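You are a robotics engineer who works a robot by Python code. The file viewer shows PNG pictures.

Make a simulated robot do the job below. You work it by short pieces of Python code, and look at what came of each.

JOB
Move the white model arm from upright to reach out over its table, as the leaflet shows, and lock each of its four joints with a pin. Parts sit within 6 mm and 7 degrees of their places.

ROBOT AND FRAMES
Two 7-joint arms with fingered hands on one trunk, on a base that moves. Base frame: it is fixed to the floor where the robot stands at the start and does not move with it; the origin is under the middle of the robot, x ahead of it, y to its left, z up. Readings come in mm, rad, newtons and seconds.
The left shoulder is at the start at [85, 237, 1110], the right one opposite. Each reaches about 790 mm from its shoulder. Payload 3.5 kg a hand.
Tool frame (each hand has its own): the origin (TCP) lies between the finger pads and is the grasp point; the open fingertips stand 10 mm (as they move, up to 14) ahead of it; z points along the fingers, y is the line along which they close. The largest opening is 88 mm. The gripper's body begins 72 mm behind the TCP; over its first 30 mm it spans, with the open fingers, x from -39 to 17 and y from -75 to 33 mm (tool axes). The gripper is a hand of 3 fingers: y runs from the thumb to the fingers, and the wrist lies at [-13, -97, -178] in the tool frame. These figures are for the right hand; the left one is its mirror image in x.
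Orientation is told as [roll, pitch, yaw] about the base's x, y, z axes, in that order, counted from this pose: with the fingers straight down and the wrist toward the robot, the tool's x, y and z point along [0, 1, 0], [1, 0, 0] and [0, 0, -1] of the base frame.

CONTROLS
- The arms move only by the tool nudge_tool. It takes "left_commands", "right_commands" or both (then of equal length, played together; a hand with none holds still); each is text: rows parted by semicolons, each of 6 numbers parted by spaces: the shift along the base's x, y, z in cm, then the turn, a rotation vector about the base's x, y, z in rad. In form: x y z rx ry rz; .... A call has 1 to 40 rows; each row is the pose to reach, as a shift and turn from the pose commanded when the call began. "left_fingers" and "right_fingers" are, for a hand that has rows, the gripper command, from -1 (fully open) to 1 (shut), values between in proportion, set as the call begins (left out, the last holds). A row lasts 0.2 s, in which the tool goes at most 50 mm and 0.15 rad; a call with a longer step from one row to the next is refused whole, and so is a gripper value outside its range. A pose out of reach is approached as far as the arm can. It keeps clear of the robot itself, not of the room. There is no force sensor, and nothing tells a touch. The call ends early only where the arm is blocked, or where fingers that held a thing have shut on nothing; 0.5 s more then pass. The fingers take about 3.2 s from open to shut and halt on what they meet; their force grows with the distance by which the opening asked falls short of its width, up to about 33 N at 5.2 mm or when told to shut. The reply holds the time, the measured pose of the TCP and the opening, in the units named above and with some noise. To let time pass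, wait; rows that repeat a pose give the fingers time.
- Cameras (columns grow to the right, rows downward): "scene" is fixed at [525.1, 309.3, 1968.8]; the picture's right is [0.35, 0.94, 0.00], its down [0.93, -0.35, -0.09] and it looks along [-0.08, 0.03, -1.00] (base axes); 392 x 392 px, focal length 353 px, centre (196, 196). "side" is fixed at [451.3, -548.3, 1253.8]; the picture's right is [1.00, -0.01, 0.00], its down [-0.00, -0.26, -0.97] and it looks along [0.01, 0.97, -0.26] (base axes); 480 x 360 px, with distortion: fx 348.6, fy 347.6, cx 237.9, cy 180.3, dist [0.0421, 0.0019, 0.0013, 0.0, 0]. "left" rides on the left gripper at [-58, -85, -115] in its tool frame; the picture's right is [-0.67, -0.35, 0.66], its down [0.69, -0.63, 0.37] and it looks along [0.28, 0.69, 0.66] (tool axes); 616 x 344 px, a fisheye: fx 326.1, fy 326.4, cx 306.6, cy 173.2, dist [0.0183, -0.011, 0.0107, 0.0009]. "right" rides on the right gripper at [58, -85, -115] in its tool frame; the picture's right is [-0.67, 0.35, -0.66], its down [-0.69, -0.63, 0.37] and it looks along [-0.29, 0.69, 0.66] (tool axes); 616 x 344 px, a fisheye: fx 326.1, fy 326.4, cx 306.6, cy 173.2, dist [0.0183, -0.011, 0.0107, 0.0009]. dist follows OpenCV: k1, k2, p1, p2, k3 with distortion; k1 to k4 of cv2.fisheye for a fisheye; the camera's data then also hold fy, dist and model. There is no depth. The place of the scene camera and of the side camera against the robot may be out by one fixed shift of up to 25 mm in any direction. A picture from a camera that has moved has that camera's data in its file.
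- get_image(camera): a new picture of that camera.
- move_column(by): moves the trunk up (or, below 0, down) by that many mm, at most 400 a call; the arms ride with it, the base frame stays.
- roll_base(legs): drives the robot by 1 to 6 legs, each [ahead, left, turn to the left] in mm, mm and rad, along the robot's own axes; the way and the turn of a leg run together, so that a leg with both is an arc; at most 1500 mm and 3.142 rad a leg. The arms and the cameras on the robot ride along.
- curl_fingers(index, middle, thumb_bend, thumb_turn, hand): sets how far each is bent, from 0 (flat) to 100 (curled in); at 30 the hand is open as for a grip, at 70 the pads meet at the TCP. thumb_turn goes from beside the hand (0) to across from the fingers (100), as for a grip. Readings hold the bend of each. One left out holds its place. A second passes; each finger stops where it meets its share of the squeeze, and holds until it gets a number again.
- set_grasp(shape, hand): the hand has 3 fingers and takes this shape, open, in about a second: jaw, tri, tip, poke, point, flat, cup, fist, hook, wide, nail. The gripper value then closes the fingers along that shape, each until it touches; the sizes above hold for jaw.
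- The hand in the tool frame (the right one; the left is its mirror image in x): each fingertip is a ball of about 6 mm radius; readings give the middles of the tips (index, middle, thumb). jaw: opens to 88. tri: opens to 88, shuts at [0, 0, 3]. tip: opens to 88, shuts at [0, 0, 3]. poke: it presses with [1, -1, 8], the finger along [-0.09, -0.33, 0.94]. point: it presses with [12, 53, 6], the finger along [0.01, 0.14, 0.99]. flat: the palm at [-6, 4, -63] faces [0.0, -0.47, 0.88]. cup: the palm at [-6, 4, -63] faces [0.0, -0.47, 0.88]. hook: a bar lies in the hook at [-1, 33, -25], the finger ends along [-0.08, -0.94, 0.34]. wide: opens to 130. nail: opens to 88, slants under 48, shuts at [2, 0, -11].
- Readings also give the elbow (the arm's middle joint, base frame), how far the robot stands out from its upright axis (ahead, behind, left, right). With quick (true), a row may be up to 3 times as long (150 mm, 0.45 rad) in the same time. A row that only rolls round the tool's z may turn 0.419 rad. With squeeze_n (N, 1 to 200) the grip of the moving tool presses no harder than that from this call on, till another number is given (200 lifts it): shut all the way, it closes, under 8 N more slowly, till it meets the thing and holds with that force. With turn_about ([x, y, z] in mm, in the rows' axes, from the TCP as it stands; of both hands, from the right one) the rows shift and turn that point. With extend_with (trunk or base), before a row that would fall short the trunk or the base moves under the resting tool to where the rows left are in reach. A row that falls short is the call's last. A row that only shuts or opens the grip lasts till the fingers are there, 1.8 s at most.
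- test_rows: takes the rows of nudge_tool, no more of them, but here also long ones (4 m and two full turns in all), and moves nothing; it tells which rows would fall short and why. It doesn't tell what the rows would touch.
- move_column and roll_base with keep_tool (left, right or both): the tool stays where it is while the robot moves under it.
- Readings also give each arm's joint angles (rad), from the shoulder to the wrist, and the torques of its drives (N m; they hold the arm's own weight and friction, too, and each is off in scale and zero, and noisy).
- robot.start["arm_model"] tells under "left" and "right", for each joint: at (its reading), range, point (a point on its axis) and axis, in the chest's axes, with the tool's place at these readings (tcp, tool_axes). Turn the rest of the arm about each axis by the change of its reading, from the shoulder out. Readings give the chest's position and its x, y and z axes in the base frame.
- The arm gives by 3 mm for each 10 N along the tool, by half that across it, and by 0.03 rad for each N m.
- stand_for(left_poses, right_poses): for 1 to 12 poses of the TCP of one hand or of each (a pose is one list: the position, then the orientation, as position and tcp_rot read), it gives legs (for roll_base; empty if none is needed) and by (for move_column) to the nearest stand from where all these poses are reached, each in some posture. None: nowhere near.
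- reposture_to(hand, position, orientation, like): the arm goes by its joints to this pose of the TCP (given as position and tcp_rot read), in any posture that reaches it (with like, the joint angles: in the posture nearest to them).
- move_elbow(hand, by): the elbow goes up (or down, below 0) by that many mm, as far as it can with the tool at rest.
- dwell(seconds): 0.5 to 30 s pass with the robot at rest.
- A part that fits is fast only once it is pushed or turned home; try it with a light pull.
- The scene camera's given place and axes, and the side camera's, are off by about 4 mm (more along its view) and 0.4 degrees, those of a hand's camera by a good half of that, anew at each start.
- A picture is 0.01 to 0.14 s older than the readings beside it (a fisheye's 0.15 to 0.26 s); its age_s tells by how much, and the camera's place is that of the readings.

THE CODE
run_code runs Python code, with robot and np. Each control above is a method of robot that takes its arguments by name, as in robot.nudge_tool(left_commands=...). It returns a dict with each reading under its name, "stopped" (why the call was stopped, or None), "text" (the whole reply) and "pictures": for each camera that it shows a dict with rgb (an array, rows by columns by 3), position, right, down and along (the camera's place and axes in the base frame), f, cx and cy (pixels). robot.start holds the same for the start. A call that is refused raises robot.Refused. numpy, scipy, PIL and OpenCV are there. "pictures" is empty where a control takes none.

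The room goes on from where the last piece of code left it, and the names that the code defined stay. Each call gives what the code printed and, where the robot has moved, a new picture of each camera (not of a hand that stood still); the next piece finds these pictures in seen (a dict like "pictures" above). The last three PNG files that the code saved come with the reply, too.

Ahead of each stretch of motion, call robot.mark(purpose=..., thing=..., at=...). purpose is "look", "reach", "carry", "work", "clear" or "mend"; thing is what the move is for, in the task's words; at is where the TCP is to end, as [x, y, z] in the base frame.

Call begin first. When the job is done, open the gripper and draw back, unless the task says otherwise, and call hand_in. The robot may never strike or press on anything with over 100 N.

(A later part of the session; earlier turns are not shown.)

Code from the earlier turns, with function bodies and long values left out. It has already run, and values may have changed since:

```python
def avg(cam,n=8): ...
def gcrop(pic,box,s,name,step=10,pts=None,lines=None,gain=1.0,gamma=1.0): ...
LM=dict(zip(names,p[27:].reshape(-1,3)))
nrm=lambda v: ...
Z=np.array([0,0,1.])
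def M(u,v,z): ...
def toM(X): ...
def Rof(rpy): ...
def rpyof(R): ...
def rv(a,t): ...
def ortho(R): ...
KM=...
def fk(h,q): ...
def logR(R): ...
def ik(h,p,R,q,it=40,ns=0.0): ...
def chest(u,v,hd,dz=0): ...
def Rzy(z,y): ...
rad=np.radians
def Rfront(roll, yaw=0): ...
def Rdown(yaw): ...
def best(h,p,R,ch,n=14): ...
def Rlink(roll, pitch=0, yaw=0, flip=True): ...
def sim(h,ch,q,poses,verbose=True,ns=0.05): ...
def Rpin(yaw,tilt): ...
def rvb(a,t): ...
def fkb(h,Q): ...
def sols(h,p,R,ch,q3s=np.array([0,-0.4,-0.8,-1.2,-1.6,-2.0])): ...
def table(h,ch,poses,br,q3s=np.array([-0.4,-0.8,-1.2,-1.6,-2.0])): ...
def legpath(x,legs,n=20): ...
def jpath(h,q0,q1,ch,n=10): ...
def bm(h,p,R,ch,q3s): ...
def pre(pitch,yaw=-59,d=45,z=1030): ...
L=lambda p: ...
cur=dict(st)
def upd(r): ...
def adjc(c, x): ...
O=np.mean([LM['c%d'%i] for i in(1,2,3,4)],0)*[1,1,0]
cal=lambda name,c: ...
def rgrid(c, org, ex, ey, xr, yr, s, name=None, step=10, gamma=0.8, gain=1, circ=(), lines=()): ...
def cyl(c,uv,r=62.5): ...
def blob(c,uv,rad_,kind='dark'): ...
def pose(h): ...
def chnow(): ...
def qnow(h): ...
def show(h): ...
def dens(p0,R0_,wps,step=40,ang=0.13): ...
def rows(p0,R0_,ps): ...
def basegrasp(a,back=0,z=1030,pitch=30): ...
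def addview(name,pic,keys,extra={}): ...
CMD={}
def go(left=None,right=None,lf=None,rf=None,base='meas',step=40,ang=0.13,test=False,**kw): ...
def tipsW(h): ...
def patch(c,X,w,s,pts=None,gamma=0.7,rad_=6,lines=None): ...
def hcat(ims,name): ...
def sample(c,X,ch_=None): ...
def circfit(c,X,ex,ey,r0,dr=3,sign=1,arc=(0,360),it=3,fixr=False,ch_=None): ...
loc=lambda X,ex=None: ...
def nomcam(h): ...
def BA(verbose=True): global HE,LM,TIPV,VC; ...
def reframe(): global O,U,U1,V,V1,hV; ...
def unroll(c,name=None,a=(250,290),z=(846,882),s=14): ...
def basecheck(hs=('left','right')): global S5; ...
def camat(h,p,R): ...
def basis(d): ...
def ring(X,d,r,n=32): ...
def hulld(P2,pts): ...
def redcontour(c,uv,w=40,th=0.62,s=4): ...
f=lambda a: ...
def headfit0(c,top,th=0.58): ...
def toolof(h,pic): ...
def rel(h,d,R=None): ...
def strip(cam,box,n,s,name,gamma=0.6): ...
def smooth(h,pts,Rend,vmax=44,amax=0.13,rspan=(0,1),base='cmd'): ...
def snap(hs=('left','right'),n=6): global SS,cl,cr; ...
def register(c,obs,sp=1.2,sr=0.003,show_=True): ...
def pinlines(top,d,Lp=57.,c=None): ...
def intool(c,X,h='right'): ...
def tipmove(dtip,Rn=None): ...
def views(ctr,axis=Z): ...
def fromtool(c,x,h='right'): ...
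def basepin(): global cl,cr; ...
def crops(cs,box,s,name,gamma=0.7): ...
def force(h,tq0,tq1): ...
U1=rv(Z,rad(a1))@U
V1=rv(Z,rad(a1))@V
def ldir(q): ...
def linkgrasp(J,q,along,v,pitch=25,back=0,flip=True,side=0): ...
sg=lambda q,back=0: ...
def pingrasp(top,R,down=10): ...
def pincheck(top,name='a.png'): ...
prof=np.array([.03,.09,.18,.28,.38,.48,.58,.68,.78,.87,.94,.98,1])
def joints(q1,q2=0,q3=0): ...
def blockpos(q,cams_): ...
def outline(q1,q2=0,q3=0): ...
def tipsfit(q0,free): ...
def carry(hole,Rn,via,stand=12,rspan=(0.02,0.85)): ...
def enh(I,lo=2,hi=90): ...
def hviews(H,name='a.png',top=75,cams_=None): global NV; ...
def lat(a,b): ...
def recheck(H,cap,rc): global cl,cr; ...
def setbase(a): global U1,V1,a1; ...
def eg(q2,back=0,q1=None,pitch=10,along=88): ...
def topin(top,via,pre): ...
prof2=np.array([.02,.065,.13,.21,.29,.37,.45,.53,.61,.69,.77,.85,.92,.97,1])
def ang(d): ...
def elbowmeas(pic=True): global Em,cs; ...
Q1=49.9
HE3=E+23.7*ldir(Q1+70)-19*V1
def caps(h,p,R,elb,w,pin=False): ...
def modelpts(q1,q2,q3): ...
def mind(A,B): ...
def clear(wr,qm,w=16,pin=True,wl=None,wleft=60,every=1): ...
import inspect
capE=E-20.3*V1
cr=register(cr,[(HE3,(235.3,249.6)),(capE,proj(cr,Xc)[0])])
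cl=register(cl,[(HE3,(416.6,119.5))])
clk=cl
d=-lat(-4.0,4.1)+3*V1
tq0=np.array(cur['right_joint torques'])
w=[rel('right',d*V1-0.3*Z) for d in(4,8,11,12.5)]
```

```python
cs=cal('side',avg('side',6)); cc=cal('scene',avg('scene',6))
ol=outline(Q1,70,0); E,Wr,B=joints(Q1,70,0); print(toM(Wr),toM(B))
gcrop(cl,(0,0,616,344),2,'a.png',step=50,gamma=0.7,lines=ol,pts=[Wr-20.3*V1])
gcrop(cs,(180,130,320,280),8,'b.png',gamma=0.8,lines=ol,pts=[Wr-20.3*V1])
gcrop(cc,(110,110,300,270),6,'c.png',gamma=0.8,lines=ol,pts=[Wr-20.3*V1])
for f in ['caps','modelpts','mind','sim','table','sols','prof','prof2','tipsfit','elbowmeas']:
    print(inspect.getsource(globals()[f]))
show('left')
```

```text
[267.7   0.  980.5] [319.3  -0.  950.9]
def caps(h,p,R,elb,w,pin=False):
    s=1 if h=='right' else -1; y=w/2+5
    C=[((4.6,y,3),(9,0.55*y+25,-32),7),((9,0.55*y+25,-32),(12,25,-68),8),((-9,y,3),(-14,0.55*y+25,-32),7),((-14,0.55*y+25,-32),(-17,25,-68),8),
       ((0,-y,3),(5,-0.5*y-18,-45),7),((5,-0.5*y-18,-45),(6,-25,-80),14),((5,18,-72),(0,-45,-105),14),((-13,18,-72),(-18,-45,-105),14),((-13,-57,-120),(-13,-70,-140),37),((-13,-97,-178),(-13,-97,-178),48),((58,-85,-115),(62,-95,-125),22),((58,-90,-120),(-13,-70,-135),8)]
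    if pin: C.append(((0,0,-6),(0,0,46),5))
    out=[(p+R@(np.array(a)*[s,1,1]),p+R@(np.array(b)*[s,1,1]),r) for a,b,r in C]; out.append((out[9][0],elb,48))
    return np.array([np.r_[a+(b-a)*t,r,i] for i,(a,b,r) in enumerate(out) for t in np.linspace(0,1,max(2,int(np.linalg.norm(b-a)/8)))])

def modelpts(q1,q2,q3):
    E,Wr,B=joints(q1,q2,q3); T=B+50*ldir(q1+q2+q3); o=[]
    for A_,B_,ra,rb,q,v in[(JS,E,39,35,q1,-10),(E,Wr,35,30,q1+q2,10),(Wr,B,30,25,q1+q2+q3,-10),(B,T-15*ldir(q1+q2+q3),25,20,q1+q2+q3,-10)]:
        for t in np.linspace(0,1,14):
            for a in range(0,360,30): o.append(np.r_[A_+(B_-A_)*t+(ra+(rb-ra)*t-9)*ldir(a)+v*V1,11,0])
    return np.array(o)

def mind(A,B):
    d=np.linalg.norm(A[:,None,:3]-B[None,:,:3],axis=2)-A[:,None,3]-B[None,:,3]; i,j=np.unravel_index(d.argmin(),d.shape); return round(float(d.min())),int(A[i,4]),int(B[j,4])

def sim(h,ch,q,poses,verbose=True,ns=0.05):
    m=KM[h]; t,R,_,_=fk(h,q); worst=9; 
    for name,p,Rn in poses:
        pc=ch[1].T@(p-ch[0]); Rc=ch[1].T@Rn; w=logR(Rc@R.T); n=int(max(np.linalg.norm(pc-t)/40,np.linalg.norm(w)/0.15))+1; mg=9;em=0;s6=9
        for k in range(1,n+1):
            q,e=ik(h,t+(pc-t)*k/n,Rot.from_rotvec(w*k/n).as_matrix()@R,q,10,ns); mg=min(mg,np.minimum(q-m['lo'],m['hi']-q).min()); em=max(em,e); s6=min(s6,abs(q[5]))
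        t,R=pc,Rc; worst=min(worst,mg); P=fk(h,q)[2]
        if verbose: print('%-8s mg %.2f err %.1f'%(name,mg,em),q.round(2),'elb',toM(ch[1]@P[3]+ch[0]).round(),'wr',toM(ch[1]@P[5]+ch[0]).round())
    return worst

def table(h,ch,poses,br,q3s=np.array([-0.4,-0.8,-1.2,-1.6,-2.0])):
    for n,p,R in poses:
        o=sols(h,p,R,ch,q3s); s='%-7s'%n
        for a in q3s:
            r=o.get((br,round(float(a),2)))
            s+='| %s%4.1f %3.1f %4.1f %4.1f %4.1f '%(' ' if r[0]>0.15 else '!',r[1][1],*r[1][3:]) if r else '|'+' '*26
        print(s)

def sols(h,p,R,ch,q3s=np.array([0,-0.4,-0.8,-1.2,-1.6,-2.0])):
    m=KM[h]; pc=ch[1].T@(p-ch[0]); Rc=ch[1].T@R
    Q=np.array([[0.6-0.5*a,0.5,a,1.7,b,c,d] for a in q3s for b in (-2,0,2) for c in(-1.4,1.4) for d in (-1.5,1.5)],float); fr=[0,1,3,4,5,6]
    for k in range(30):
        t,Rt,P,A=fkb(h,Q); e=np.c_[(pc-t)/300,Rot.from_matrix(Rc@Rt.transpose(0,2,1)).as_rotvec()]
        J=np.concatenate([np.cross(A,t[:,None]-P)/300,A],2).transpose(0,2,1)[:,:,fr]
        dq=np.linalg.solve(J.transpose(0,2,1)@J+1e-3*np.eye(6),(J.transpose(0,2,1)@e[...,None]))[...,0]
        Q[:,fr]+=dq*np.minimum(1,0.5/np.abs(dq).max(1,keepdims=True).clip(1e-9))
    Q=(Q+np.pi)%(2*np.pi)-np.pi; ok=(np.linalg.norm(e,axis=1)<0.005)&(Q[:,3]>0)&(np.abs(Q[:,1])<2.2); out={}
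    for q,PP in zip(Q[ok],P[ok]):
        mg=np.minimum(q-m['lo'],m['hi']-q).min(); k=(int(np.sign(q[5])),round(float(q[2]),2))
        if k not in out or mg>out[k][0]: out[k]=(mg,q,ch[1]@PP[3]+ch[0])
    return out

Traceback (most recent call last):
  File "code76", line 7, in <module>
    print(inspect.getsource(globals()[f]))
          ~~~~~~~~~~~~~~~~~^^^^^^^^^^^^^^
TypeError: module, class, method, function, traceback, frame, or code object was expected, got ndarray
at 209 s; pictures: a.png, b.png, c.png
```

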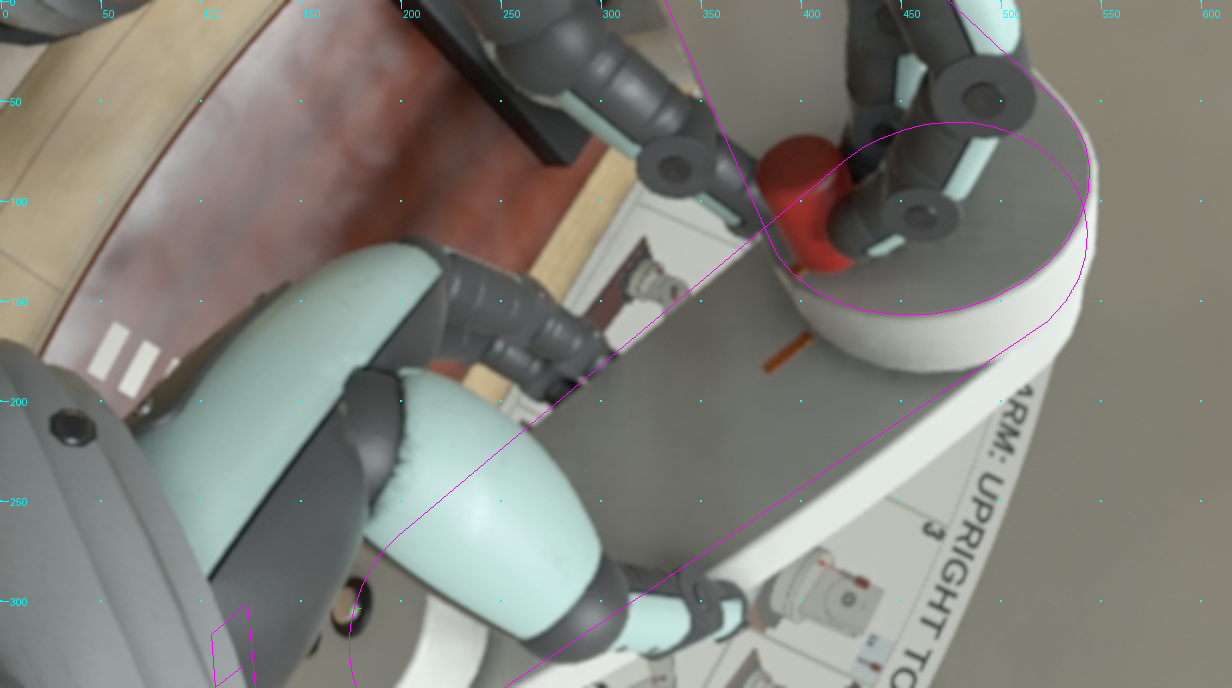

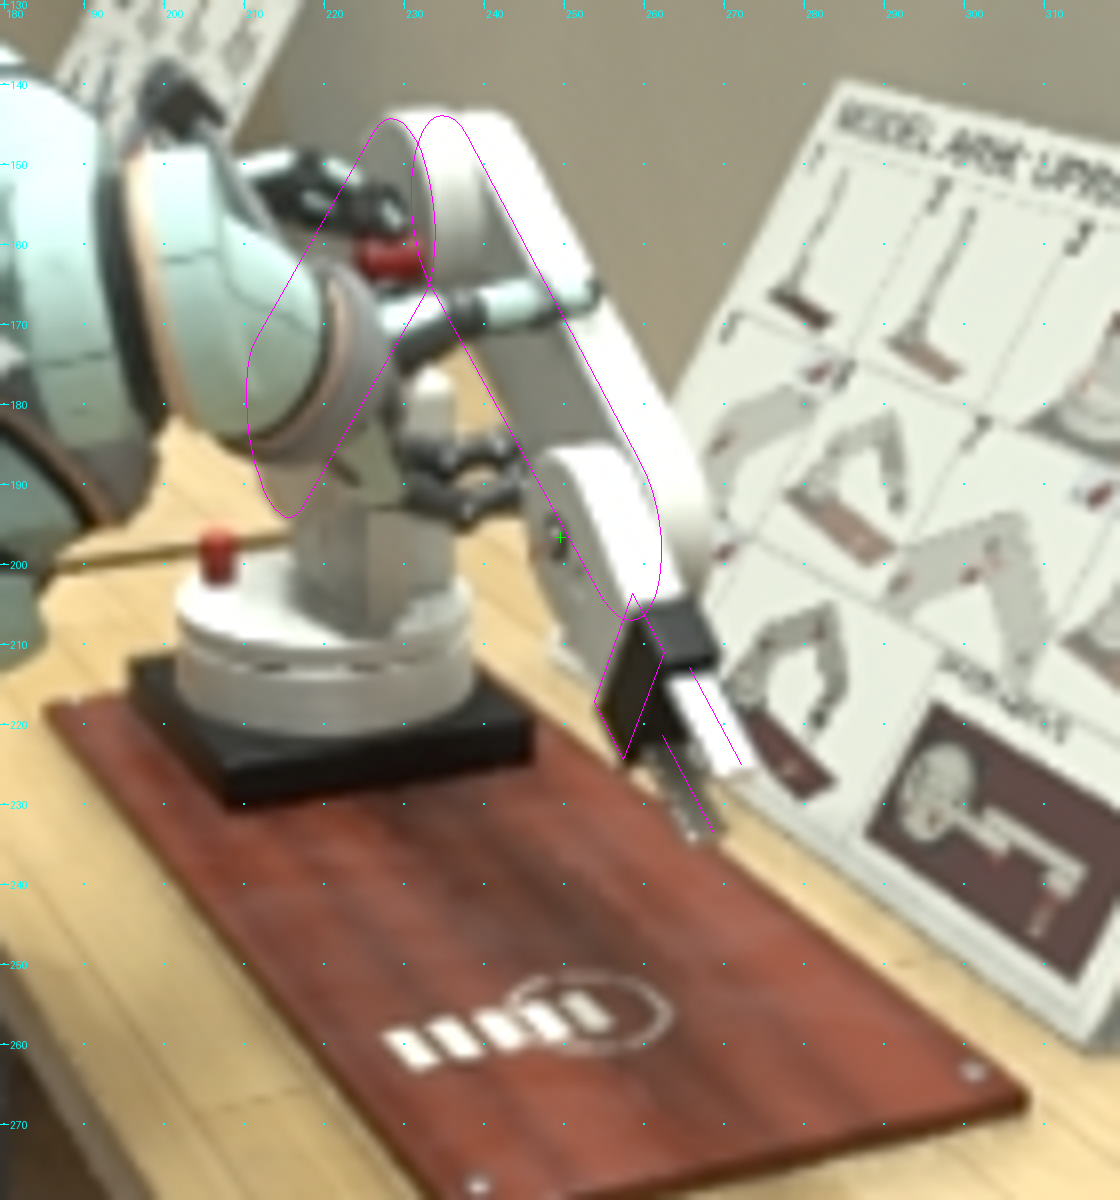

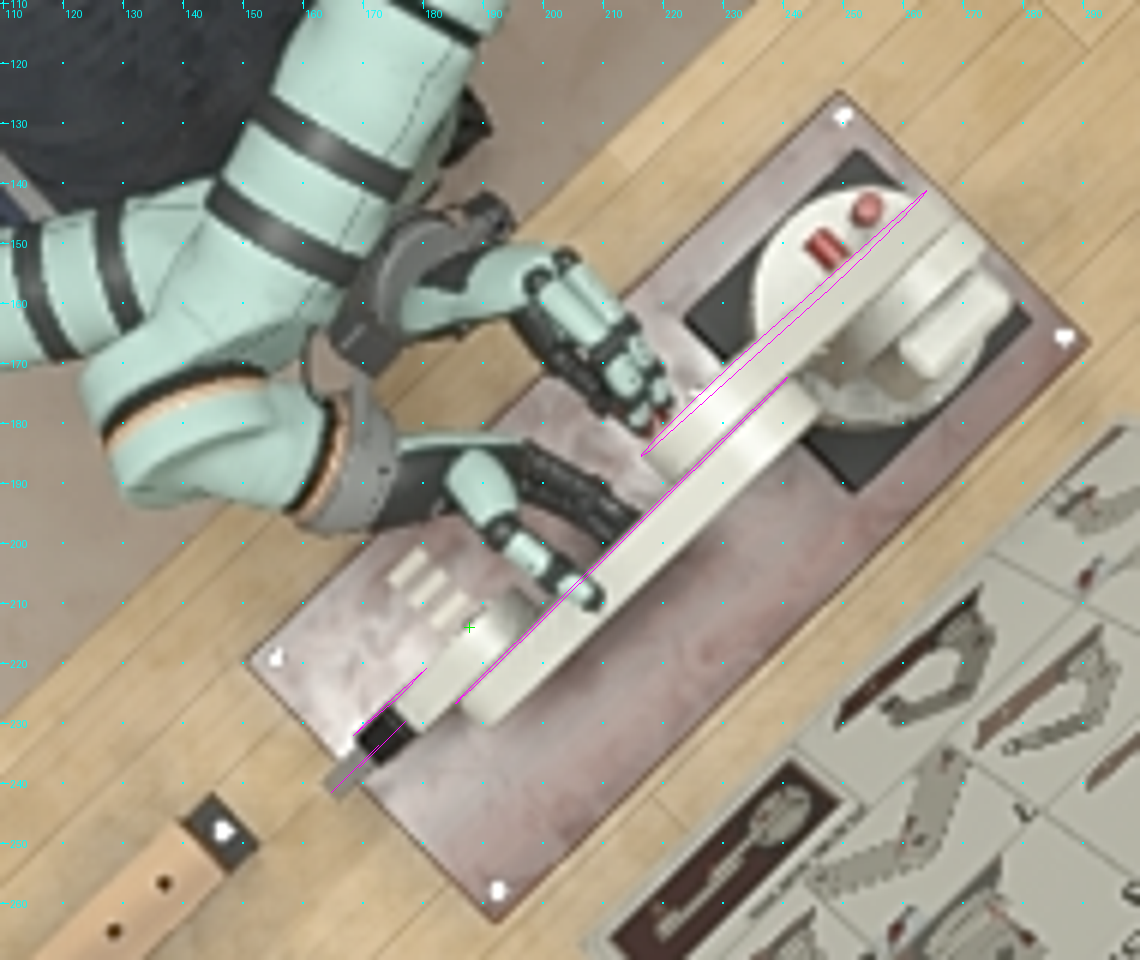

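```python
print(KM['right']['lo'],KM['right']['hi']); print(prof,prof2)
show('left')
pl,Rl=pose('left'); print('left wrist',toM(pl+Rl@[13,-97,-178]))
ch=chnow()
def wg(q3,back=0,along=59.5,v=-10,pitch=0,flip=False,yaw=0):
    q=Q1+70+q3; R=Rlink(q,pitch,0,flip); R=rv(ldir(q),rad(yaw))@R
    return Wr+along*ldir(q)+v*V1-back*R[:,2],R
for flip in (False,True):
  for br in (-1,1):
    print('flip',flip,'br',br)
    table('right',ch,[('q3=%d'%a,*wg(a,flip=flip)) for a in (0,30,60)],br,np.array([0,-0.4,-0.8,-1.2,-1.6]))
print(toM(O+wg(0)[1][:,1]*100))
```

```text
[-1.1519 -0.4014 -2.5656  0.0349 -2.8623 -2.8623 -3.002 ] [2.9671 2.5656 2.5656 2.5133 2.8623 2.8623 3.002 ]
[0.03 0.09 0.18 0.28 0.38 0.48 0.58 0.68 0.78 0.87 0.94 0.98 1.  ] [0.02  0.065 0.13  0.21  0.29  0.37  0.45  0.53  0.61  0.69  0.77  0.85  0.92  0.97  1.   ]
left [ 204.2    6.4 1017.9] z [-0.153  0.984  0.096] y [-0.516  0.003 -0.856] open 46.7 q [1.62, -0.105, -1.524, 0.855, 1.206, -2.047, -1.138] elb [  32. -271. 1153.]
   tips [[-3.8, 35.3, 3.1], [10.1, 35.2, 4.2], [0.8, -34.1, 1.7]] bend [43.0, 43.0, 55.0, 100.0] tq [14.98, 5.08, 3.69, -1.26, -1.45, -1.3, 0.04]
left wrist [ 292.6 -166.6 1077.3]
flip False br -1
q3=0   | !-0.1 1.3 -2.5 -0.9 -3.0 | ! 0.2 1.3 -1.8 -1.1  3.1 | ! 0.4 1.3 -1.2 -1.5  3.1 | ! 0.6 1.3 -0.7 -1.9 -3.0 |   0.6 1.4 -0.2 -2.2 -2.7 
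q3=30  | !-0.3 1.3 -2.1 -0.9 -2.9 | ! 0.0 1.3 -1.5 -1.3 -3.0 | ! 0.3 1.3 -0.9 -1.7 -2.9 |   0.4 1.3 -0.3 -2.1 -2.6 |   0.5 1.3  0.3 -2.4 -2.2 
q3=60  | !-0.4 1.3 -1.7 -0.9 -2.9 |  -0.1 1.3 -1.1 -1.4 -2.9 |   0.2 1.3 -0.5 -1.8 -2.6 |   0.4 1.4  0.1 -2.2 -2.2 |   0.4 1.4  0.7 -2.4 -1.7 
flip False br 1
q3=0   |  -0.1 1.3  0.2  0.9 -0.3 |   0.2 1.3  0.8  1.1 -0.7 |   0.4 1.3  1.1  1.5 -0.9 |   0.6 1.3  1.2  1.9 -1.1 |   0.6 1.3  1.4  2.2 -1.2 
q3=30  | !-0.3 1.3  0.6  0.9 -0.3 |   0.0 1.3  1.0  1.3 -0.6 |   0.3 1.3  1.2  1.7 -0.7 |   0.4 1.3  1.4  2.1 -0.8 |   0.5 1.3  1.6  2.4 -0.9 
q3=60  | !-0.4 1.3  0.9  0.9 -0.3 |  -0.1 1.3  1.3  1.4 -0.5 |   0.2 1.3  1.5  1.8 -0.6 |   0.4 1.4  1.7  2.2 -0.5 |   0.4 1.4  2.0  2.4 -0.4 
flip True br -1
q3=0   |   0.1 1.9  0.7 -1.4 -2.4 |   0.6 1.9  0.7 -1.1 -1.9 |   0.9 1.9  0.6 -0.9 -1.5 |   1.1 1.9  0.5 -0.8 -1.1 |   1.1 1.9  0.3 -0.7 -0.7 
q3=30  |   0.1 1.8  1.1 -1.0 -2.4 |   0.6 1.8  0.9 -0.6 -1.9 |   0.9 1.8  0.4 -0.4 -1.2 |   1.0 1.8 -0.3 -0.4 -0.3 |   1.1 1.8 -0.6 -0.5  0.3 
q3=60  |   0.1 1.6  1.5 -0.7 -2.6 |   0.5 1.6  1.7 -0.3 -2.6 |   0.8 1.6 -1.7 -0.2  1.1 |   0.9 1.6 -1.3 -0.5  1.1 |   0.9 1.6 -1.1 -0.8  1.3 
flip True br 1
q3=0   | ! 0.1 1.9  3.1  1.4  0.0 | ! 0.6 1.9 -3.0  1.1  0.7 | ! 0.9 1.9 -3.0  0.9  1.2 | ! 1.1 1.9 -3.1  0.8  1.6 | ! 1.1 1.9  3.0  0.7  2.1 
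q3=30  |   0.1 1.8 -2.6  1.0  0.3 |   0.6 1.8 -2.5  0.6  0.9 | ! 0.9 1.8 -3.0  0.4  1.8 |   1.0 1.8  2.7  0.4  2.7 | ! 1.1 1.8  2.3  0.5 -3.1 
q3=60  |   0.1 1.6 -2.0  0.7  0.2 |   0.5 1.6 -1.6  0.3  0.4 |   0.8 1.6  1.3  0.2 -2.2 |   0.9 1.6  1.5  0.5 -2.3 |   0.9 1.6  1.6  0.8 -2.3 
[49.8  0.  86.7]
at 209 s; pictures: none, as the robot has not moved
```

```python
Lc=caps('left',*pose('left'),np.array(cur['left_elbow']),60)
def evalg(fn,w):
    out=[]
    for a in (0,30,60):
        p,R=fn(a); o=sols('right',p,R,ch,np.array([-0.8,-1.2]))
        o={k:v for k,v in o.items() if k[0]==-1}
        if not o: out.append('   none   '); continue
        mg,q,el=max(o.values(),key=lambda r:r[0])
        Rc=caps('right',p,R,el,w); m=toM(Rc[:,:3]); ov=m[:,1]+Rc[:,3]>-168
        out.append('L%s b%d q%s'%(mind(Rc,Lc),(m[ov,2]-Rc[ov,3]).min()-812,q[3:].round(1)))
    return ' | '.join(out)
print('width, flipped')
for al in (59.5,):
  for pitch in (0,10,15):
    for yaw in (-10,0,10):
        print(al,pitch,yaw,evalg(lambda a:wg(a,along=al,pitch=pitch,yaw=yaw,flip=True),70))
print('width, not flipped')
for pitch in (-15,0,20):
    for yaw in (-12,12):
        print(pitch,yaw,evalg(lambda a:wg(a,pitch=pitch,yaw=yaw),70))
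print('thickness')
def tg(q3,t0=40,back=0,along=59.5,side=-10,v=-10,lean=0):
    q=Q1+70+q3; R=Rzy(-ldir(t0+q3),V1); R=rv(R[:,0],rad(lean))@R
    return Wr+along*ldir(q)+side*ldir(q+90)+v*V1-(back+3)*R[:,2],R
for t0 in (30,35,40,45):
    for lean in (-15,0):
        print(t0,lean,evalg(lambda a:tg(a,t0,lean=lean),45))
```

```text
width, flipped
59.5 0 -10 L(-17, 9, 9) b91 q[ 1.8  1.  -0.9 -1.7] | L(35, 9, 9) b80 q[ 1.7  1.2 -0.3 -1.9] | L(30, 3, 3) b25 q[ 1.5 -2.  -0.5  1.8]
59.5 0 0 L(-20, 9, 9) b85 q[ 1.9  0.6 -0.9 -1.5] | L(27, 9, 9) b77 q[ 1.8  0.4 -0.4 -1.2] | L(27, 3, 3) b25 q[ 1.6 -1.7 -0.2  1.1]
59.5 0 10 L(-9, 9, 9) b81 q[ 1.9  0.3 -0.9 -1.3] | L(27, 9, 9) b75 q[ 1.8 -0.1 -0.5 -0.8] | L(24, 3, 3) b25 q[ 1.7 -0.9 -0.4  0.3]
59.5 10 -10 L(13, 9, 9) b88 q[ 1.8  1.1 -0.7 -2. ] | L(62, 8, 9) b76 q[ 1.7 -2.1 -0.2  1.4] | L(35, 2, 3) b4 q[ 1.4 -2.  -0.7  1.8]
59.5 10 0 L(10, 9, 9) b83 q[ 1.9  0.6 -0.6 -1.7] | L(57, 9, 9) b71 q[ 1.7  0.  -0.1 -1.1] | L(33, 3, 3) b4 q[ 1.5 -1.6 -0.7  1.3]
59.5 10 10 L(19, 9, 9) b79 q[ 1.9  0.2 -0.6 -1.4] | L(57, 9, 9) b60 q[ 1.7 -0.6 -0.3 -0.5] | L(30, 3, 3) b4 q[ 1.6 -1.5 -0.4  0.8]
59.5 15 -10 L(27, 9, 9) b86 q[ 1.8  1.2 -0.6 -2.2] | L(65, 2, 3) b71 q[ 1.6 -2.3 -0.3  1.5] | L(35, 2, 3) b-5 q[ 1.4 -2.  -0.8  1.8]
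59.5 15 0 L(25, 9, 9) b81 q[ 1.8  0.7 -0.5 -1.9] | L(65, 3, 3) b62 q[ 1.7 -2.  -0.   0.8] | L(34, 2, 3) b-5 q[ 1.5 -1.7 -0.8  1.4]
59.5 15 10 L(32, 9, 9) b78 q[ 1.8  0.1 -0.5 -1.5] | L(65, 3, 3) b53 q[ 1.7 -1.1 -0.3 -0.1] | L(33, 3, 3) b-5 q[ 1.5 -1.8 -0.5  1. ]
width, not flipped
-15 -12 L(35, 6, 8) b56 q[ 1.6 -0.8 -1.5  2.6] | L(26, 10, 6) b68 q[ 1.6 -0.1 -2.  -2.9] | L(11, 10, 6) b90 q[ 1.6  0.2 -2.  -2.5]
-15 12 L(43, 1, 8) b-6 q[ 1.1 -0.4 -2.3 -2.9] | L(27, 10, 6) b32 q[ 1.2  0.2 -2.5 -2.4] | L(8, 10, 1) b90 q[ 1.3 -0.  -2.2 -2.5]
0 -12 L(50, 6, 8) b34 q[ 1.6 -1.1 -1.3  2.8] | L(51, 10, 7) b28 q[ 1.5 -0.4 -1.8 -2.7] | L(35, 10, 8) b47 q[ 1.5 -0.1 -1.9 -2.3]
0 12 L(56, 1, 8) b-29 q[ 1.1 -0.7 -2.1 -2.8] | L(51, 10, 6) b-8 q[ 1.  -0.2 -2.3 -2.3] | L(24, 10, 6) b47 q[ 1.1 -0.4 -2.1 -2.4]
20 -12 L(72, 1, 8) b1 q[ 1.4 -1.1 -1.5 -2.8] | L(73, 4, 3) b-24 q[ 1.2 -0.8 -1.7 -2.3] | L(42, 4, 3) b-12 q[ 1.2 -0.5 -1.9 -1.9]
20 12 L(72, 1, 8) b-57 q[ 0.9 -1.  -2.  -2.4] | L(75, 5, 3) b-58 q[ 0.7 -0.5 -2.2 -2. ] | L(45, 5, 3) b-12 q[ 0.7  0.  -2.3 -1.7]
thickness
30 -15 L(-28, 10, 9) b134 q[ 1.8  0.9 -0.8  1.5] | L(15, 10, 9) b110 q[ 1.6  1.2 -0.2  1.2] | L(60, 10, 9) b48 q[ 1.4 -1.9 -0.6 -1.4]
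30 0 L(8, 10, 9) b136 q[ 1.6  1.5 -0.9  1.1] | L(45, 10, 9) b107 q[ 1.4  2.2 -0.6  0.3] | L(73, 4, 3) b48 q[ 1.1 -2.5 -0.8 -0.6]
35 -15 L(-21, 10, 9) b134 q[ 1.8  0.9 -0.7  1.5] | L(25, 10, 9) b109 q[ 1.6  1.6 -0.1  0.7] | L(68, 4, 3) b35 q[ 1.3 -1.9 -0.6 -1.3]
35 0 L(15, 10, 9) b135 q[ 1.6  1.6 -0.8  1. ] | L(55, 10, 9) b106 q[ 1.3  2.4 -0.6  0.2] | L(73, 4, 3) b32 q[ 1.  -2.4 -0.9 -0.6]
40 -15 L(-13, 10, 9) b135 q[ 1.7  0.9 -0.6  1.4] | L(35, 10, 9) b108 q[ 1.5 -1.8 -0.2 -1.8] | L(68, 4, 3) b22 q[ 1.3 -1.9 -0.7 -1.2]
40 0 L(23, 10, 9) b134 q[ 1.5  1.7 -0.8  0.9] | L(65, 10, 9) b106 q[ 1.3  2.6 -0.6  0. ] | L(73, 4, 3) b16 q[ 0.9 -2.4 -1.  -0.5]
45 -15 L(-4, 10, 9) b135 q[ 1.7  1.  -0.5  1.4] | L(44, 10, 9) b99 q[ 1.5 -1.9 -0.3 -1.6] | L(67, 4, 3) b9 q[ 1.2 -1.9 -0.8 -1.1]
45 0 L(31, 10, 9) b134 q[ 1.5  1.8 -0.7  0.8] | L(75, 10, 9) b104 q[ 1.2  2.8 -0.6 -0.1] | L(73, 4, 3) b1 q[ 0.9 -2.3 -1.1 -0.5]
at 209 s; pictures: none, as the robot has not moved
```

```python
def WG(q3,back=0): return wg(q3,back+3,along=61,v=-10,pitch=14-12*q3/60,flip=True,yaw=9)
def path_w(via,rspan=(0.12,0.97)):
    c0=CMD['right']; pre=[rel('right',-d*V1) for d in(0.4,0.8,1.2,1.6,2.5,7,15,25)]; CMD['right']=pre[-1]
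    w=pre+smooth('right',via+[WG(0,42)[0]],WG(0)[1],amax=0.145,rspan=rspan)+[WG(0,b) for b in(28,15,5,0)]; CMD['right']=c0; return w
wr=path_w([M(135,-74,1005),M(145,-85,945),M(225,-85,918),M(310,-72,928)])
print(len(wr))
arc=[WG(60*s) for s in prof]
clear(wr+arc,(Q1,70,0),w=68,pin=False)
```

```text
31
0 [ 146.  -35. 1048.] left (20, 4, 1) model (4, 0) bench 110 [ 0.6  0.4 -0.9  1.7 -1.4 -1.   1.8] 
1 [ 146.  -35. 1048.] left (20, 4, 1) model (5, 0) bench 110 [ 0.6  0.4 -0.9  1.7 -1.4 -1.   1.8] 
2 [ 146.  -36. 1048.] left (20, 4, 1) model (5, 0) bench 110 [ 0.6  0.4 -0.9  1.7 -1.4 -1.   1.8] 
3 [ 146.  -36. 1048.] left (20, 4, 1) model (5, 0) bench 110 [ 0.6  0.4 -0.9  1.7 -1.4 -1.   1.8] 
4 [ 146.  -37. 1048.] left (20, 4, 1) model (6, 0) bench 110 [ 0.6  0.4 -0.9  1.7 -1.4 -1.   1.8] 
5 [ 146.  -42. 1048.] left (20, 4, 1) model (11, 0) bench 113 [ 0.6  0.4 -0.9  1.7 -1.4 -1.   1.8] 
6 [ 146.  -50. 1048.] left (19, 4, 1) model (19, 0) bench 113 [ 0.6  0.4 -0.9  1.7 -1.4 -1.   1.8] 
7 [ 146.  -60. 1048.] left (20, 4, 1) model (29, 0) bench 113 [ 0.6  0.4 -0.9  1.7 -1.4 -1.   1.8] 
8 [ 140.  -65. 1033.] left (21, 4, 1) model (34, 0) bench 108 [ 0.6  0.4 -0.9  1.7 -1.4 -1.   1.8] 
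9 [ 135.  -73. 1008.] left (32, 4, 1) model (43, 0) bench 82 [ 0.6  0.4 -1.   1.7 -1.5 -1.1  1.9] 
10 [136. -78. 985.] left (41, 4, 1) model (48, 0) bench 100 [ 0.6  0.4 -1.   1.6 -1.5 -1.1  1.8] 
11 [139. -82. 965.] left (52, 4, 1) model (53, 0) bench 83 [ 0.6  0.4 -1.1  1.6 -1.5 -1.   1.7] 
12 [143. -85. 951.] left (59, 2, 1) model (59, 0) bench 73 [ 0.6  0.5 -1.1  1.6 -1.5 -1.   1.6] 
13 [147. -85. 942.] left (60, 4, 3) model (64, 2) bench 69 [ 0.6  0.5 -1.1  1.6 -1.5 -1.   1.5] 
14 [156. -85. 935.] left (57, 4, 3) model (69, 2) bench 67 [ 0.6  0.6 -1.1  1.7 -1.5 -0.9  1.3] 
15 [169. -85. 929.] left (55, 4, 7) model (77, 2) bench 7 [ 0.6  0.6 -1.2  1.7 -1.5 -0.8  1.2] 
16 [184. -85. 924.] left (54, 4, 7) model (74, 4) bench 9 [ 0.6  0.7 -1.2  1.7 -1.4 -0.8  1.1] 
17 [200. -85. 921.] left (55, 4, 7) model (68, 4) bench 14 [ 0.6  0.7 -1.2  1.8 -1.3 -0.7  0.9] 
18 [215. -85. 918.] left (58, 4, 7) model (64, 4) bench 22 [ 0.6  0.8 -1.2  1.8 -1.3 -0.7  0.7] 
19 [229. -85. 918.] left (58, 2, 3) model (60, 4) bench 32 [ 0.6  0.9 -1.2  1.9 -1.1 -0.7  0.5] 
20 [243. -84. 918.] left (58, 2, 3) model (57, 4) bench 45 [ 0.7  0.9 -1.2  1.9 -1.  -0.6  0.3] 
21 [258. -83. 920.] left (60, 2, 3) model (55, 4) bench 59 [ 0.7  1.  -1.3  1.9 -0.9 -0.7  0.1] 
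22 [275. -81. 921.] left (64, 8, 9) model (54, 4) bench 68 [ 0.8  1.  -1.3  2.  -0.7 -0.7 -0.1] 
23 [291. -78. 924.] left (60, 8, 9) model (51, 4) bench 66 [ 0.8  1.1 -1.4  2.  -0.6 -0.7 -0.2] 
24 [308. -73. 927.] left (57, 8, 9) model (47, 4) bench 67 [ 0.9  1.1 -1.5  2.  -0.5 -0.8 -0.3] 
25 [319. -64. 933.] left (52, 8, 9) model (40, 4) bench 70 [ 1.   1.2 -1.5  2.  -0.4 -0.8 -0.4] 
26 [327. -53. 939.] left (48, 8, 9) model (27, 0) bench 76 [ 1.   1.2 -1.5  2.  -0.4 -0.7 -0.5] 
27 [325. -40. 942.] left (43, 8, 9) model (16, 0) bench 79 [ 1.   1.1 -1.5  1.9 -0.4 -0.7 -0.5] 
28 [323. -27. 946.] left (40, 9, 9) model (9, 0) bench 83 [ 1.1  1.1 -1.5  1.9 -0.4 -0.7 -0.5] 
29 [322. -18. 948.] left (34, 9, 9) model (5, 2) bench 85 [ 1.1  1.1 -1.5  1.9 -0.3 -0.7 -0.5] 
30 [321. -13. 949.] left (31, 9, 9) model (5, 2) bench 86 [ 1.1  1.1 -1.5  1.9 -0.3 -0.7 -0.5] 
31 [320. -13. 948.] left (33, 9, 9) model (4, 4) bench 85 [ 1.1  1.1 -1.5  1.8 -0.4 -0.7 -0.5] 
32 [318. -13. 944.] left (36, 9, 9) model (0, 4) bench 83 [ 1.   1.1 -1.4  1.8 -0.4 -0.6 -0.4] 
33 [314. -13. 940.] left (40, 9, 9) model (-5, 4) bench 81 [ 1.   1.1 -1.4  1.8 -0.5 -0.6 -0.3] 
34 [310. -13. 935.] left (45, 9, 9) model (-10, 4) bench 79 [ 0.9  1.  -1.3  1.8 -0.6 -0.6 -0.2] 
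35 [305. -13. 931.] left (49, 9, 9) model (-12, 4) bench 78 [ 0.8  1.  -1.2  1.8 -0.6 -0.6 -0.1] 
36 [299. -13. 928.] left (53, 9, 9) model (-12, 4) bench 74 [ 0.8  1.  -1.2  1.8 -0.7 -0.6 -0. ] 
37 [294. -13. 925.] left (56, 9, 9) model (-11, 4) bench 63 [ 0.7  0.9 -1.1  1.7 -0.8 -0.5  0.1] 
38 [288. -13. 922.] left (50, 3, 3) model (-12, 4) bench 52 [ 0.7  0.9 -1.   1.7 -0.8 -0.5  0.2] 
39 [281. -13. 921.] left (43, 3, 3) model (-11, 4) bench 43 [ 0.6  0.8 -1.   1.7 -0.9 -0.5  0.3] 
40 [276. -13. 920.] left (37, 3, 3) model (-7, 4) bench 36 [ 0.6  0.8 -0.9  1.7 -1.  -0.4  0.4] 
41 [271. -13. 920.] left (32, 3, 3) model (-2, 4) bench 32 [ 0.6  0.7 -0.9  1.7 -1.  -0.4  0.5] 
42 [269. -13. 919.] left (29, 3, 3) model (0, 4) bench 29 [ 0.5  0.7 -0.9  1.7 -1.1 -0.4  0.5] 
43 [267. -13. 919.] left (27, 3, 3) model (1, 4) bench 28 [ 0.5  0.7 -0.9  1.7 -1.1 -0.4  0.5]
at 209 s; pictures: none, as the robot has not moved
```

```python
wr=path_w([M(135,-74,1008),M(148,-85,958),M(225,-85,932),M(308,-72,934)])
print(len(wr))
clear(wr,(Q1,70,0),w=68,pin=False,every=2)
_=go(right=wr,base='cmd',ang=0.15,test=True)
_=go(right=wr[7:]+arc,base='cmd',ang=0.15,test=True)
```

```text
31
0 [ 146.  -35. 1048.] left (20, 4, 1) model (4, 0) bench 110 [ 0.6  0.4 -0.9  1.7 -1.4 -1.   1.8] 
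2 [ 146.  -36. 1048.] left (20, 4, 1) model (5, 0) bench 110 [ 0.6  0.4 -0.9  1.7 -1.4 -1.   1.8] 
4 [ 146.  -37. 1048.] left (20, 4, 1) model (6, 0) bench 110 [ 0.6  0.4 -0.9  1.7 -1.4 -1.   1.8] 
6 [ 146.  -50. 1048.] left (19, 4, 1) model (19, 0) bench 113 [ 0.6  0.4 -0.9  1.7 -1.4 -1.   1.8] 
8 [ 140.  -66. 1034.] left (22, 4, 1) model (35, 0) bench 109 [ 0.6  0.4 -0.9  1.7 -1.4 -1.   1.8] 
10 [137. -79. 989.] left (38, 4, 1) model (49, 0) bench 104 [ 0.6  0.4 -1.   1.7 -1.5 -1.1  1.8] 
12 [147. -85. 959.] left (51, 4, 6) model (58, 0) bench 82 [ 0.6  0.5 -1.1  1.7 -1.5 -1.   1.6] 
14 [165. -85. 946.] left (45, 4, 7) model (68, 2) bench 78 [ 0.6  0.6 -1.1  1.7 -1.5 -0.9  1.3] 
16 [192. -85. 937.] left (43, 4, 7) model (65, 4) bench 21 [ 0.6  0.7 -1.2  1.8 -1.4 -0.8  1. ] 
18 [220. -85. 932.] left (45, 2, 6) model (58, 4) bench 35 [ 0.6  0.8 -1.2  1.9 -1.2 -0.7  0.7] 
20 [246. -84. 932.] left (45, 2, 7) model (55, 4) bench 59 [ 0.7  1.  -1.2  1.9 -1.  -0.7  0.3] 
22 [275. -80. 933.] left (54, 8, 9) model (53, 4) bench 79 [ 0.8  1.1 -1.3  2.  -0.7 -0.7 -0.1] 
24 [306. -73. 934.] left (51, 8, 9) model (47, 4) bench 73 [ 0.9  1.1 -1.5  2.  -0.5 -0.8 -0.3] 
26 [327. -53. 939.] left (48, 8, 9) model (27, 0) bench 76 [ 1.   1.2 -1.5  2.  -0.4 -0.7 -0.5] 
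28 [323. -27. 946.] left (40, 9, 9) model (9, 0) bench 83 [ 1.1  1.1 -1.5  1.9 -0.4 -0.7 -0.5] 
30 [321. -13. 949.] left (31, 9, 9) model (5, 2) bench 86 [ 1.1  1.1 -1.5  1.9 -0.3 -0.7 -0.5] 
31 rows: every row is in reach
right fingertips at the last pose, as now bent (base frame): [[531.0, 264.0, 941.0], [522.0, 273.0, 948.0], [528.0, 256.0, 961.0]]
37 rows: every row is in reach
right fingertips at the last pose, as now bent (base frame): [[506.0, 319.0, 916.0], [505.0, 318.0, 930.0], [510.0, 299.0, 921.0]]
at 209 s; pictures: scene, side
```

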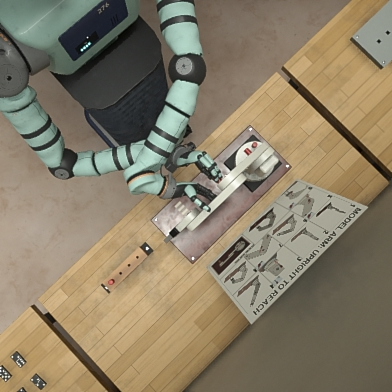

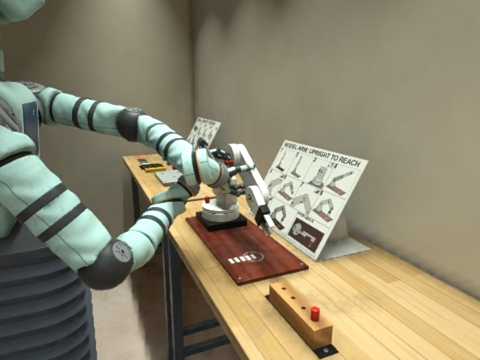

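```python
robot.mark(purpose='clear',thing='pin for the elbow joint',at=L(wr[7][0]))
go(right=wr[:8],rf=-0.6,base='cmd')
snap(n=4); cl=dict(clk,rgb=cl['rgb'])
hviews(HE3,top=45)
```

```text
t 211.8 stopped: None
right [ 148.6  -59.1 1049.7] z [ 0.002  1.    -0.004] y [-0.342  0.005  0.94 ] open 70.9 q [0.586, 0.387, -0.902, 1.77, -1.342, -1.014, 1.763] elb [ 432. -394.  948.]
   tips [[6.0, 41.0, 2.7], [-8.8, 41.5, 3.0], [-0.1, -41.9, 2.0]] bend [38.0, 38.0, 38.0, 98.0] tq [8.81, 0.43, 2.98, 4.47, -0.33, -0.27, 0.09]
   off target [2.5 0.4 1.5] [-4.4  0.3 -2.4] rows 8
["right joints allow a turn about the tool's z of: [1.047, -0.524]"]
right of picture [-0.6572  0.      0.7538] angle to axis 41.0
right of picture [ 0.965   0.     -0.2624] angle to axis 33.0
at 212 s; pictures: scene, right, side, a.png
```

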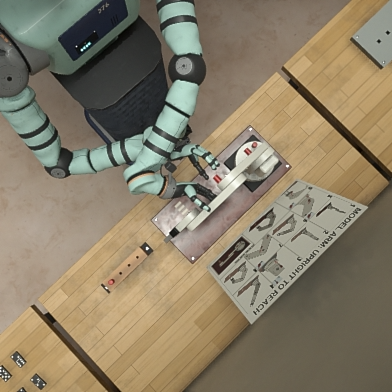

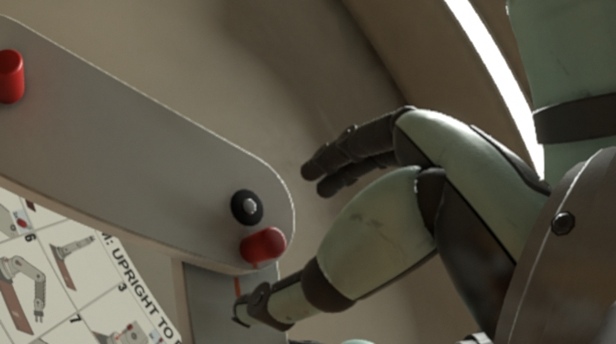

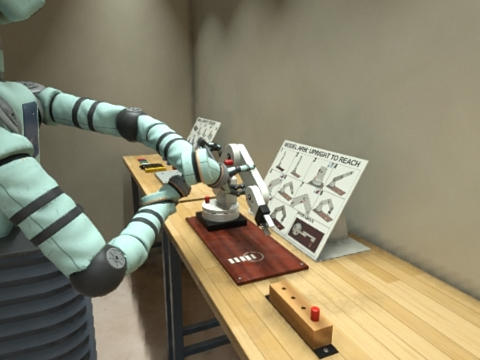

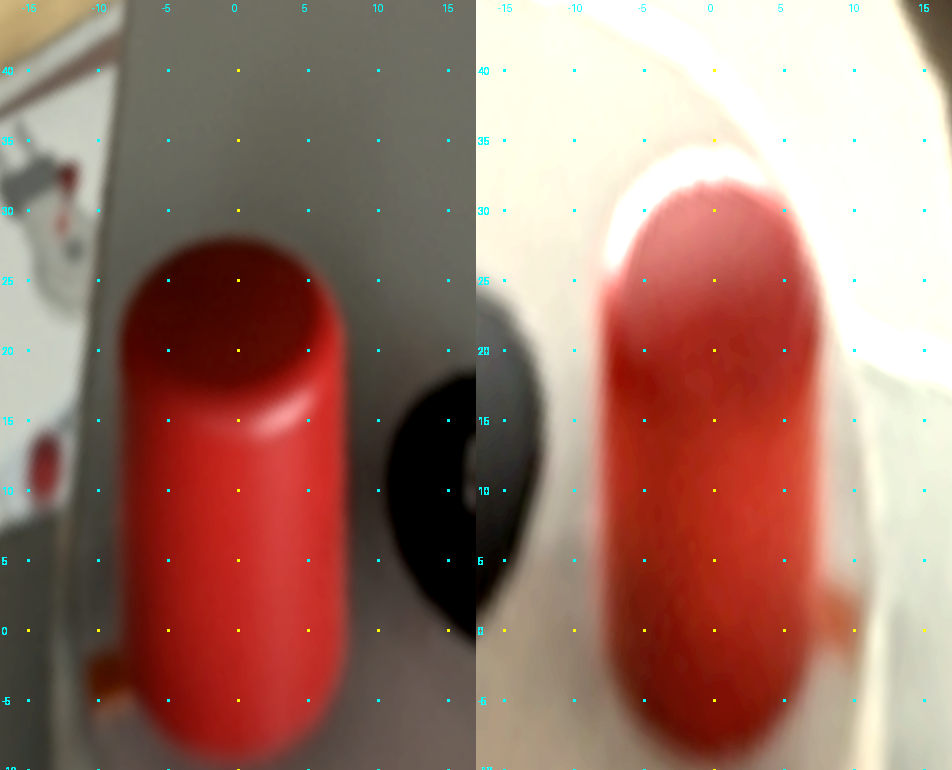

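```python
robot.mark(purpose='reach',thing='wrist link of the model arm',at=L(WG(0)[0]))
go(right=wr[8:27],base='cmd',ang=0.15)
snap(n=5); cl=dict(clk,rgb=cl['rgb'])
gcrop(cr,(0,0,616,344),2,'a.png',step=50,gamma=0.7,lines=ol,pts=[Wr-20.3*V1])
enh(rgrid(cr,Wr-19*V1,U1,Z,(-60,110),(-85,50),6,step=10,gamma=0.7),2,98).save('b.png')
```

```text
t 216.0 stopped: None
right [328.3 -53.  940.2] z [-0.138  0.957  0.256] y [-0.498  0.156 -0.853] open 70.9 q [1.035, 1.18, -1.55, 1.981, -0.424, -0.75, -0.415] elb [ 594. -373. 1138.]
   tips [[6.0, 41.0, 2.7], [-8.8, 41.5, 3.0], [-0.1, -41.9, 2.0]] bend [38.0, 38.0, 38.0, 98.0] tq [9.32, 6.6, 4.39, 2.24, -0.17, -0.4, 0.06]
   off target [1.7 0.2 1.4] [3.4 5.1 5.9] rows 19
["right joints allow a turn about the tool's z of: [0.349, -4.363]"]
at 216 s; pictures: scene, right, side, a.png, b.png
```

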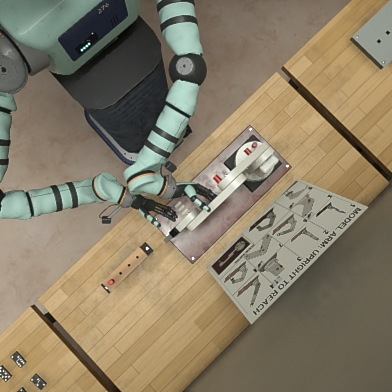

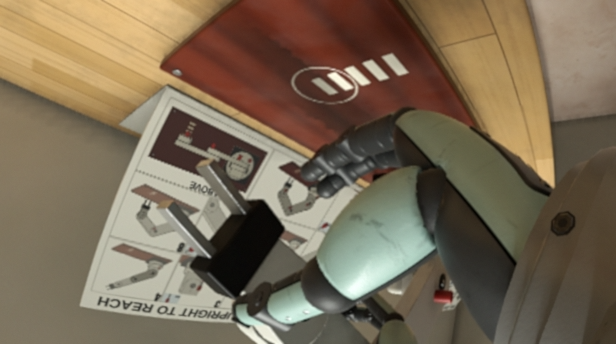

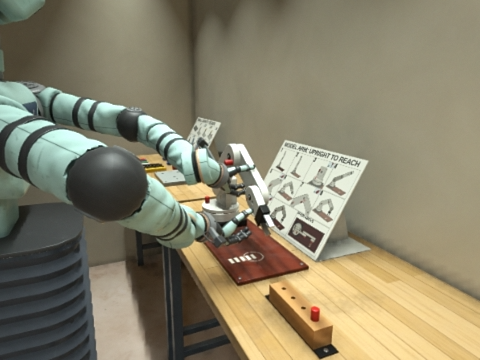

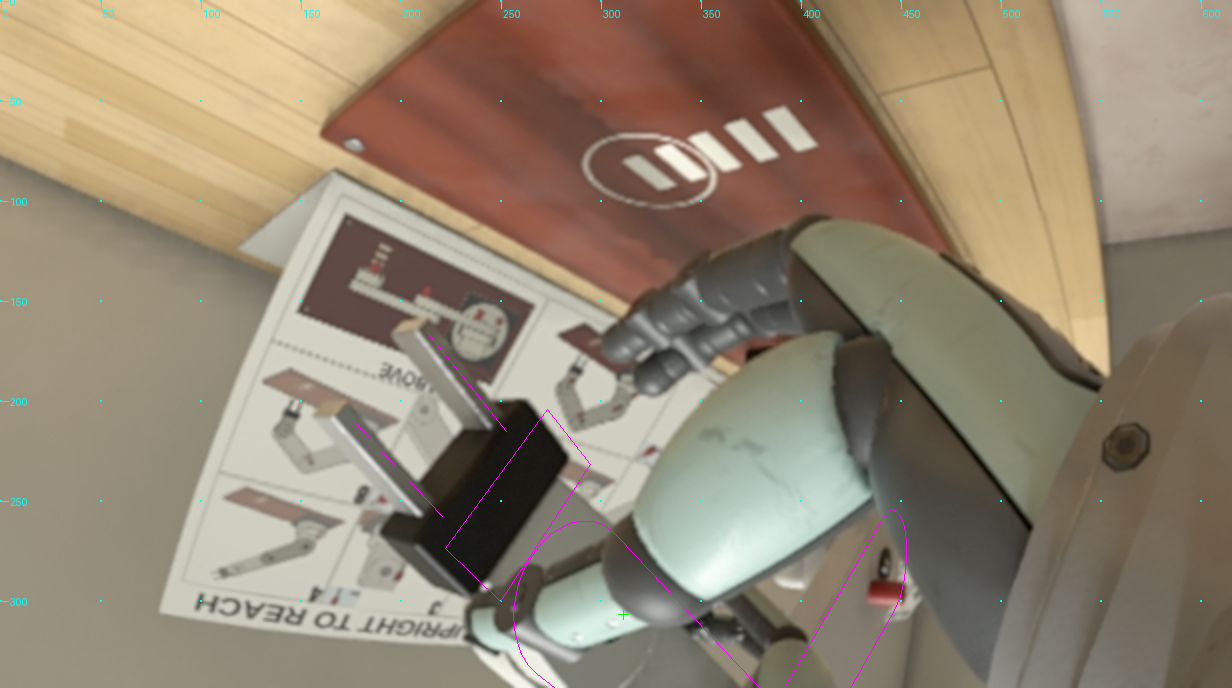

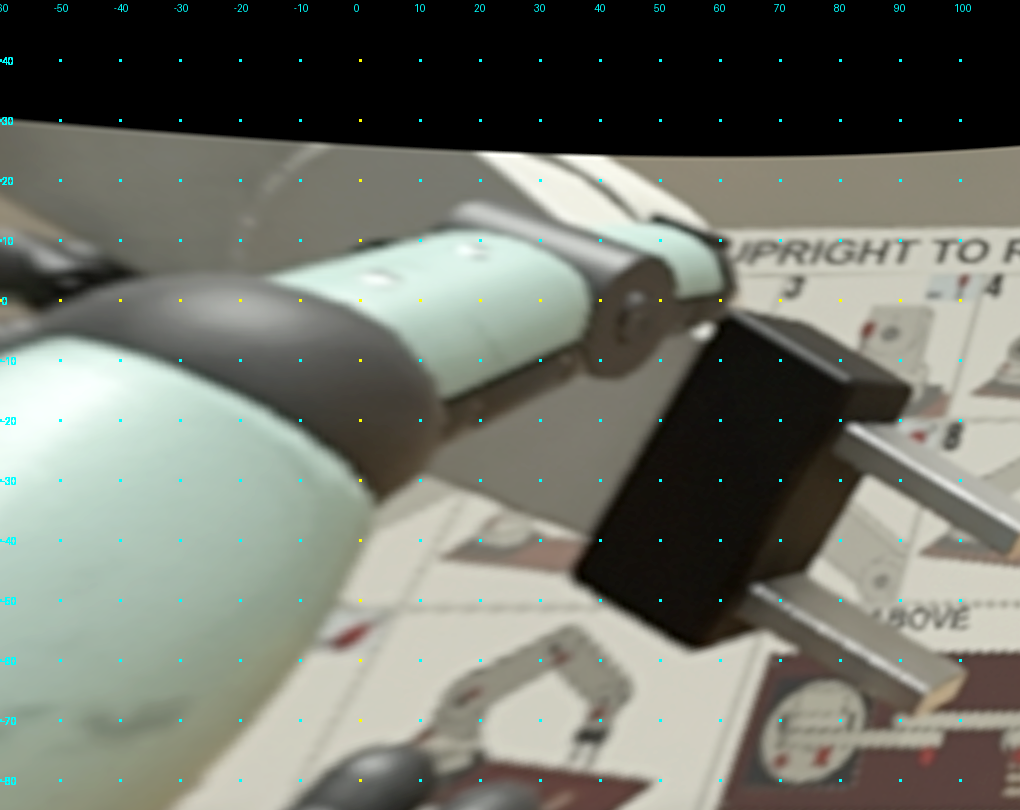

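```python
print({k:toM(v).tolist() for k,v in LM.items()})
print(toM(cr['position']))
gcrop(cr,(140,40,320,320),4,'a.png',step=20,gamma=0.7,lines=ol,pts=list(LM.values())+[M(268.3,-9.3,812)])
cs=cal('side',avg('side',6)); cc=cal('scene',avg('scene',6))
gcrop(cs,(225,180,285,245),16,'b.png',gamma=0.7,lines=ol,pts=[Wr-20.3*V1]+list(tipsW('right')))
rgrid(cc,M(0,0,965),U1,V1,(240,390),(-80,40),7,step=10,gamma=0.7).save('c.png')
```

```text
{'A': [354.3, -87.7, 813.0], 'B': [354.1, 86.6, 813.0], 'C': [-80.1, -87.4, 813.0], 'D': [-80.0, 86.4, 813.0], 'H1': [439.2, -40.7, 805.7], 'bar': [268.2, -73.4, 812.8], 'bh0': [-46.3, 7.6, 877.2], 'bh1': [-29.3, -36.6, 876.0], 'c1': [66.3, -66.3, 833.8], 'c2': [66.2, 66.5, 833.8], 'c3': [-66.5, -66.9, 833.8], 'c4': [-66.0, 66.7, 833.9], 'dm': [-0.3, -62.1, 854.7], 'ecap': [-18.1, -10.7, 1120.3], 'eh': [15.9, 11.3, 1143.2], 'f1': [-3.0, -18.4, 1390.4], 'f2': [-19.8, 8.9, 1388.9], 'p1': [475.2, -40.7, 863.7], 'p2': [511.0, -40.6, 863.7], 'p3': [546.7, -40.6, 863.7], 'p4': [582.5, -40.6, 863.7], 'ring': [268.3, -9.3, 812.8], 'scap': [-18.0, -10.6, 951.3], 'sh': [28.6, -8.2, 970.3], 'smark': [-5.7, -33.9, 930.6], 'wh': [24.9, -3.1, 1288.8]}
[ 436.  -161.8  957.6]
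at 216 s; pictures: a.png, b.png, c.png
```

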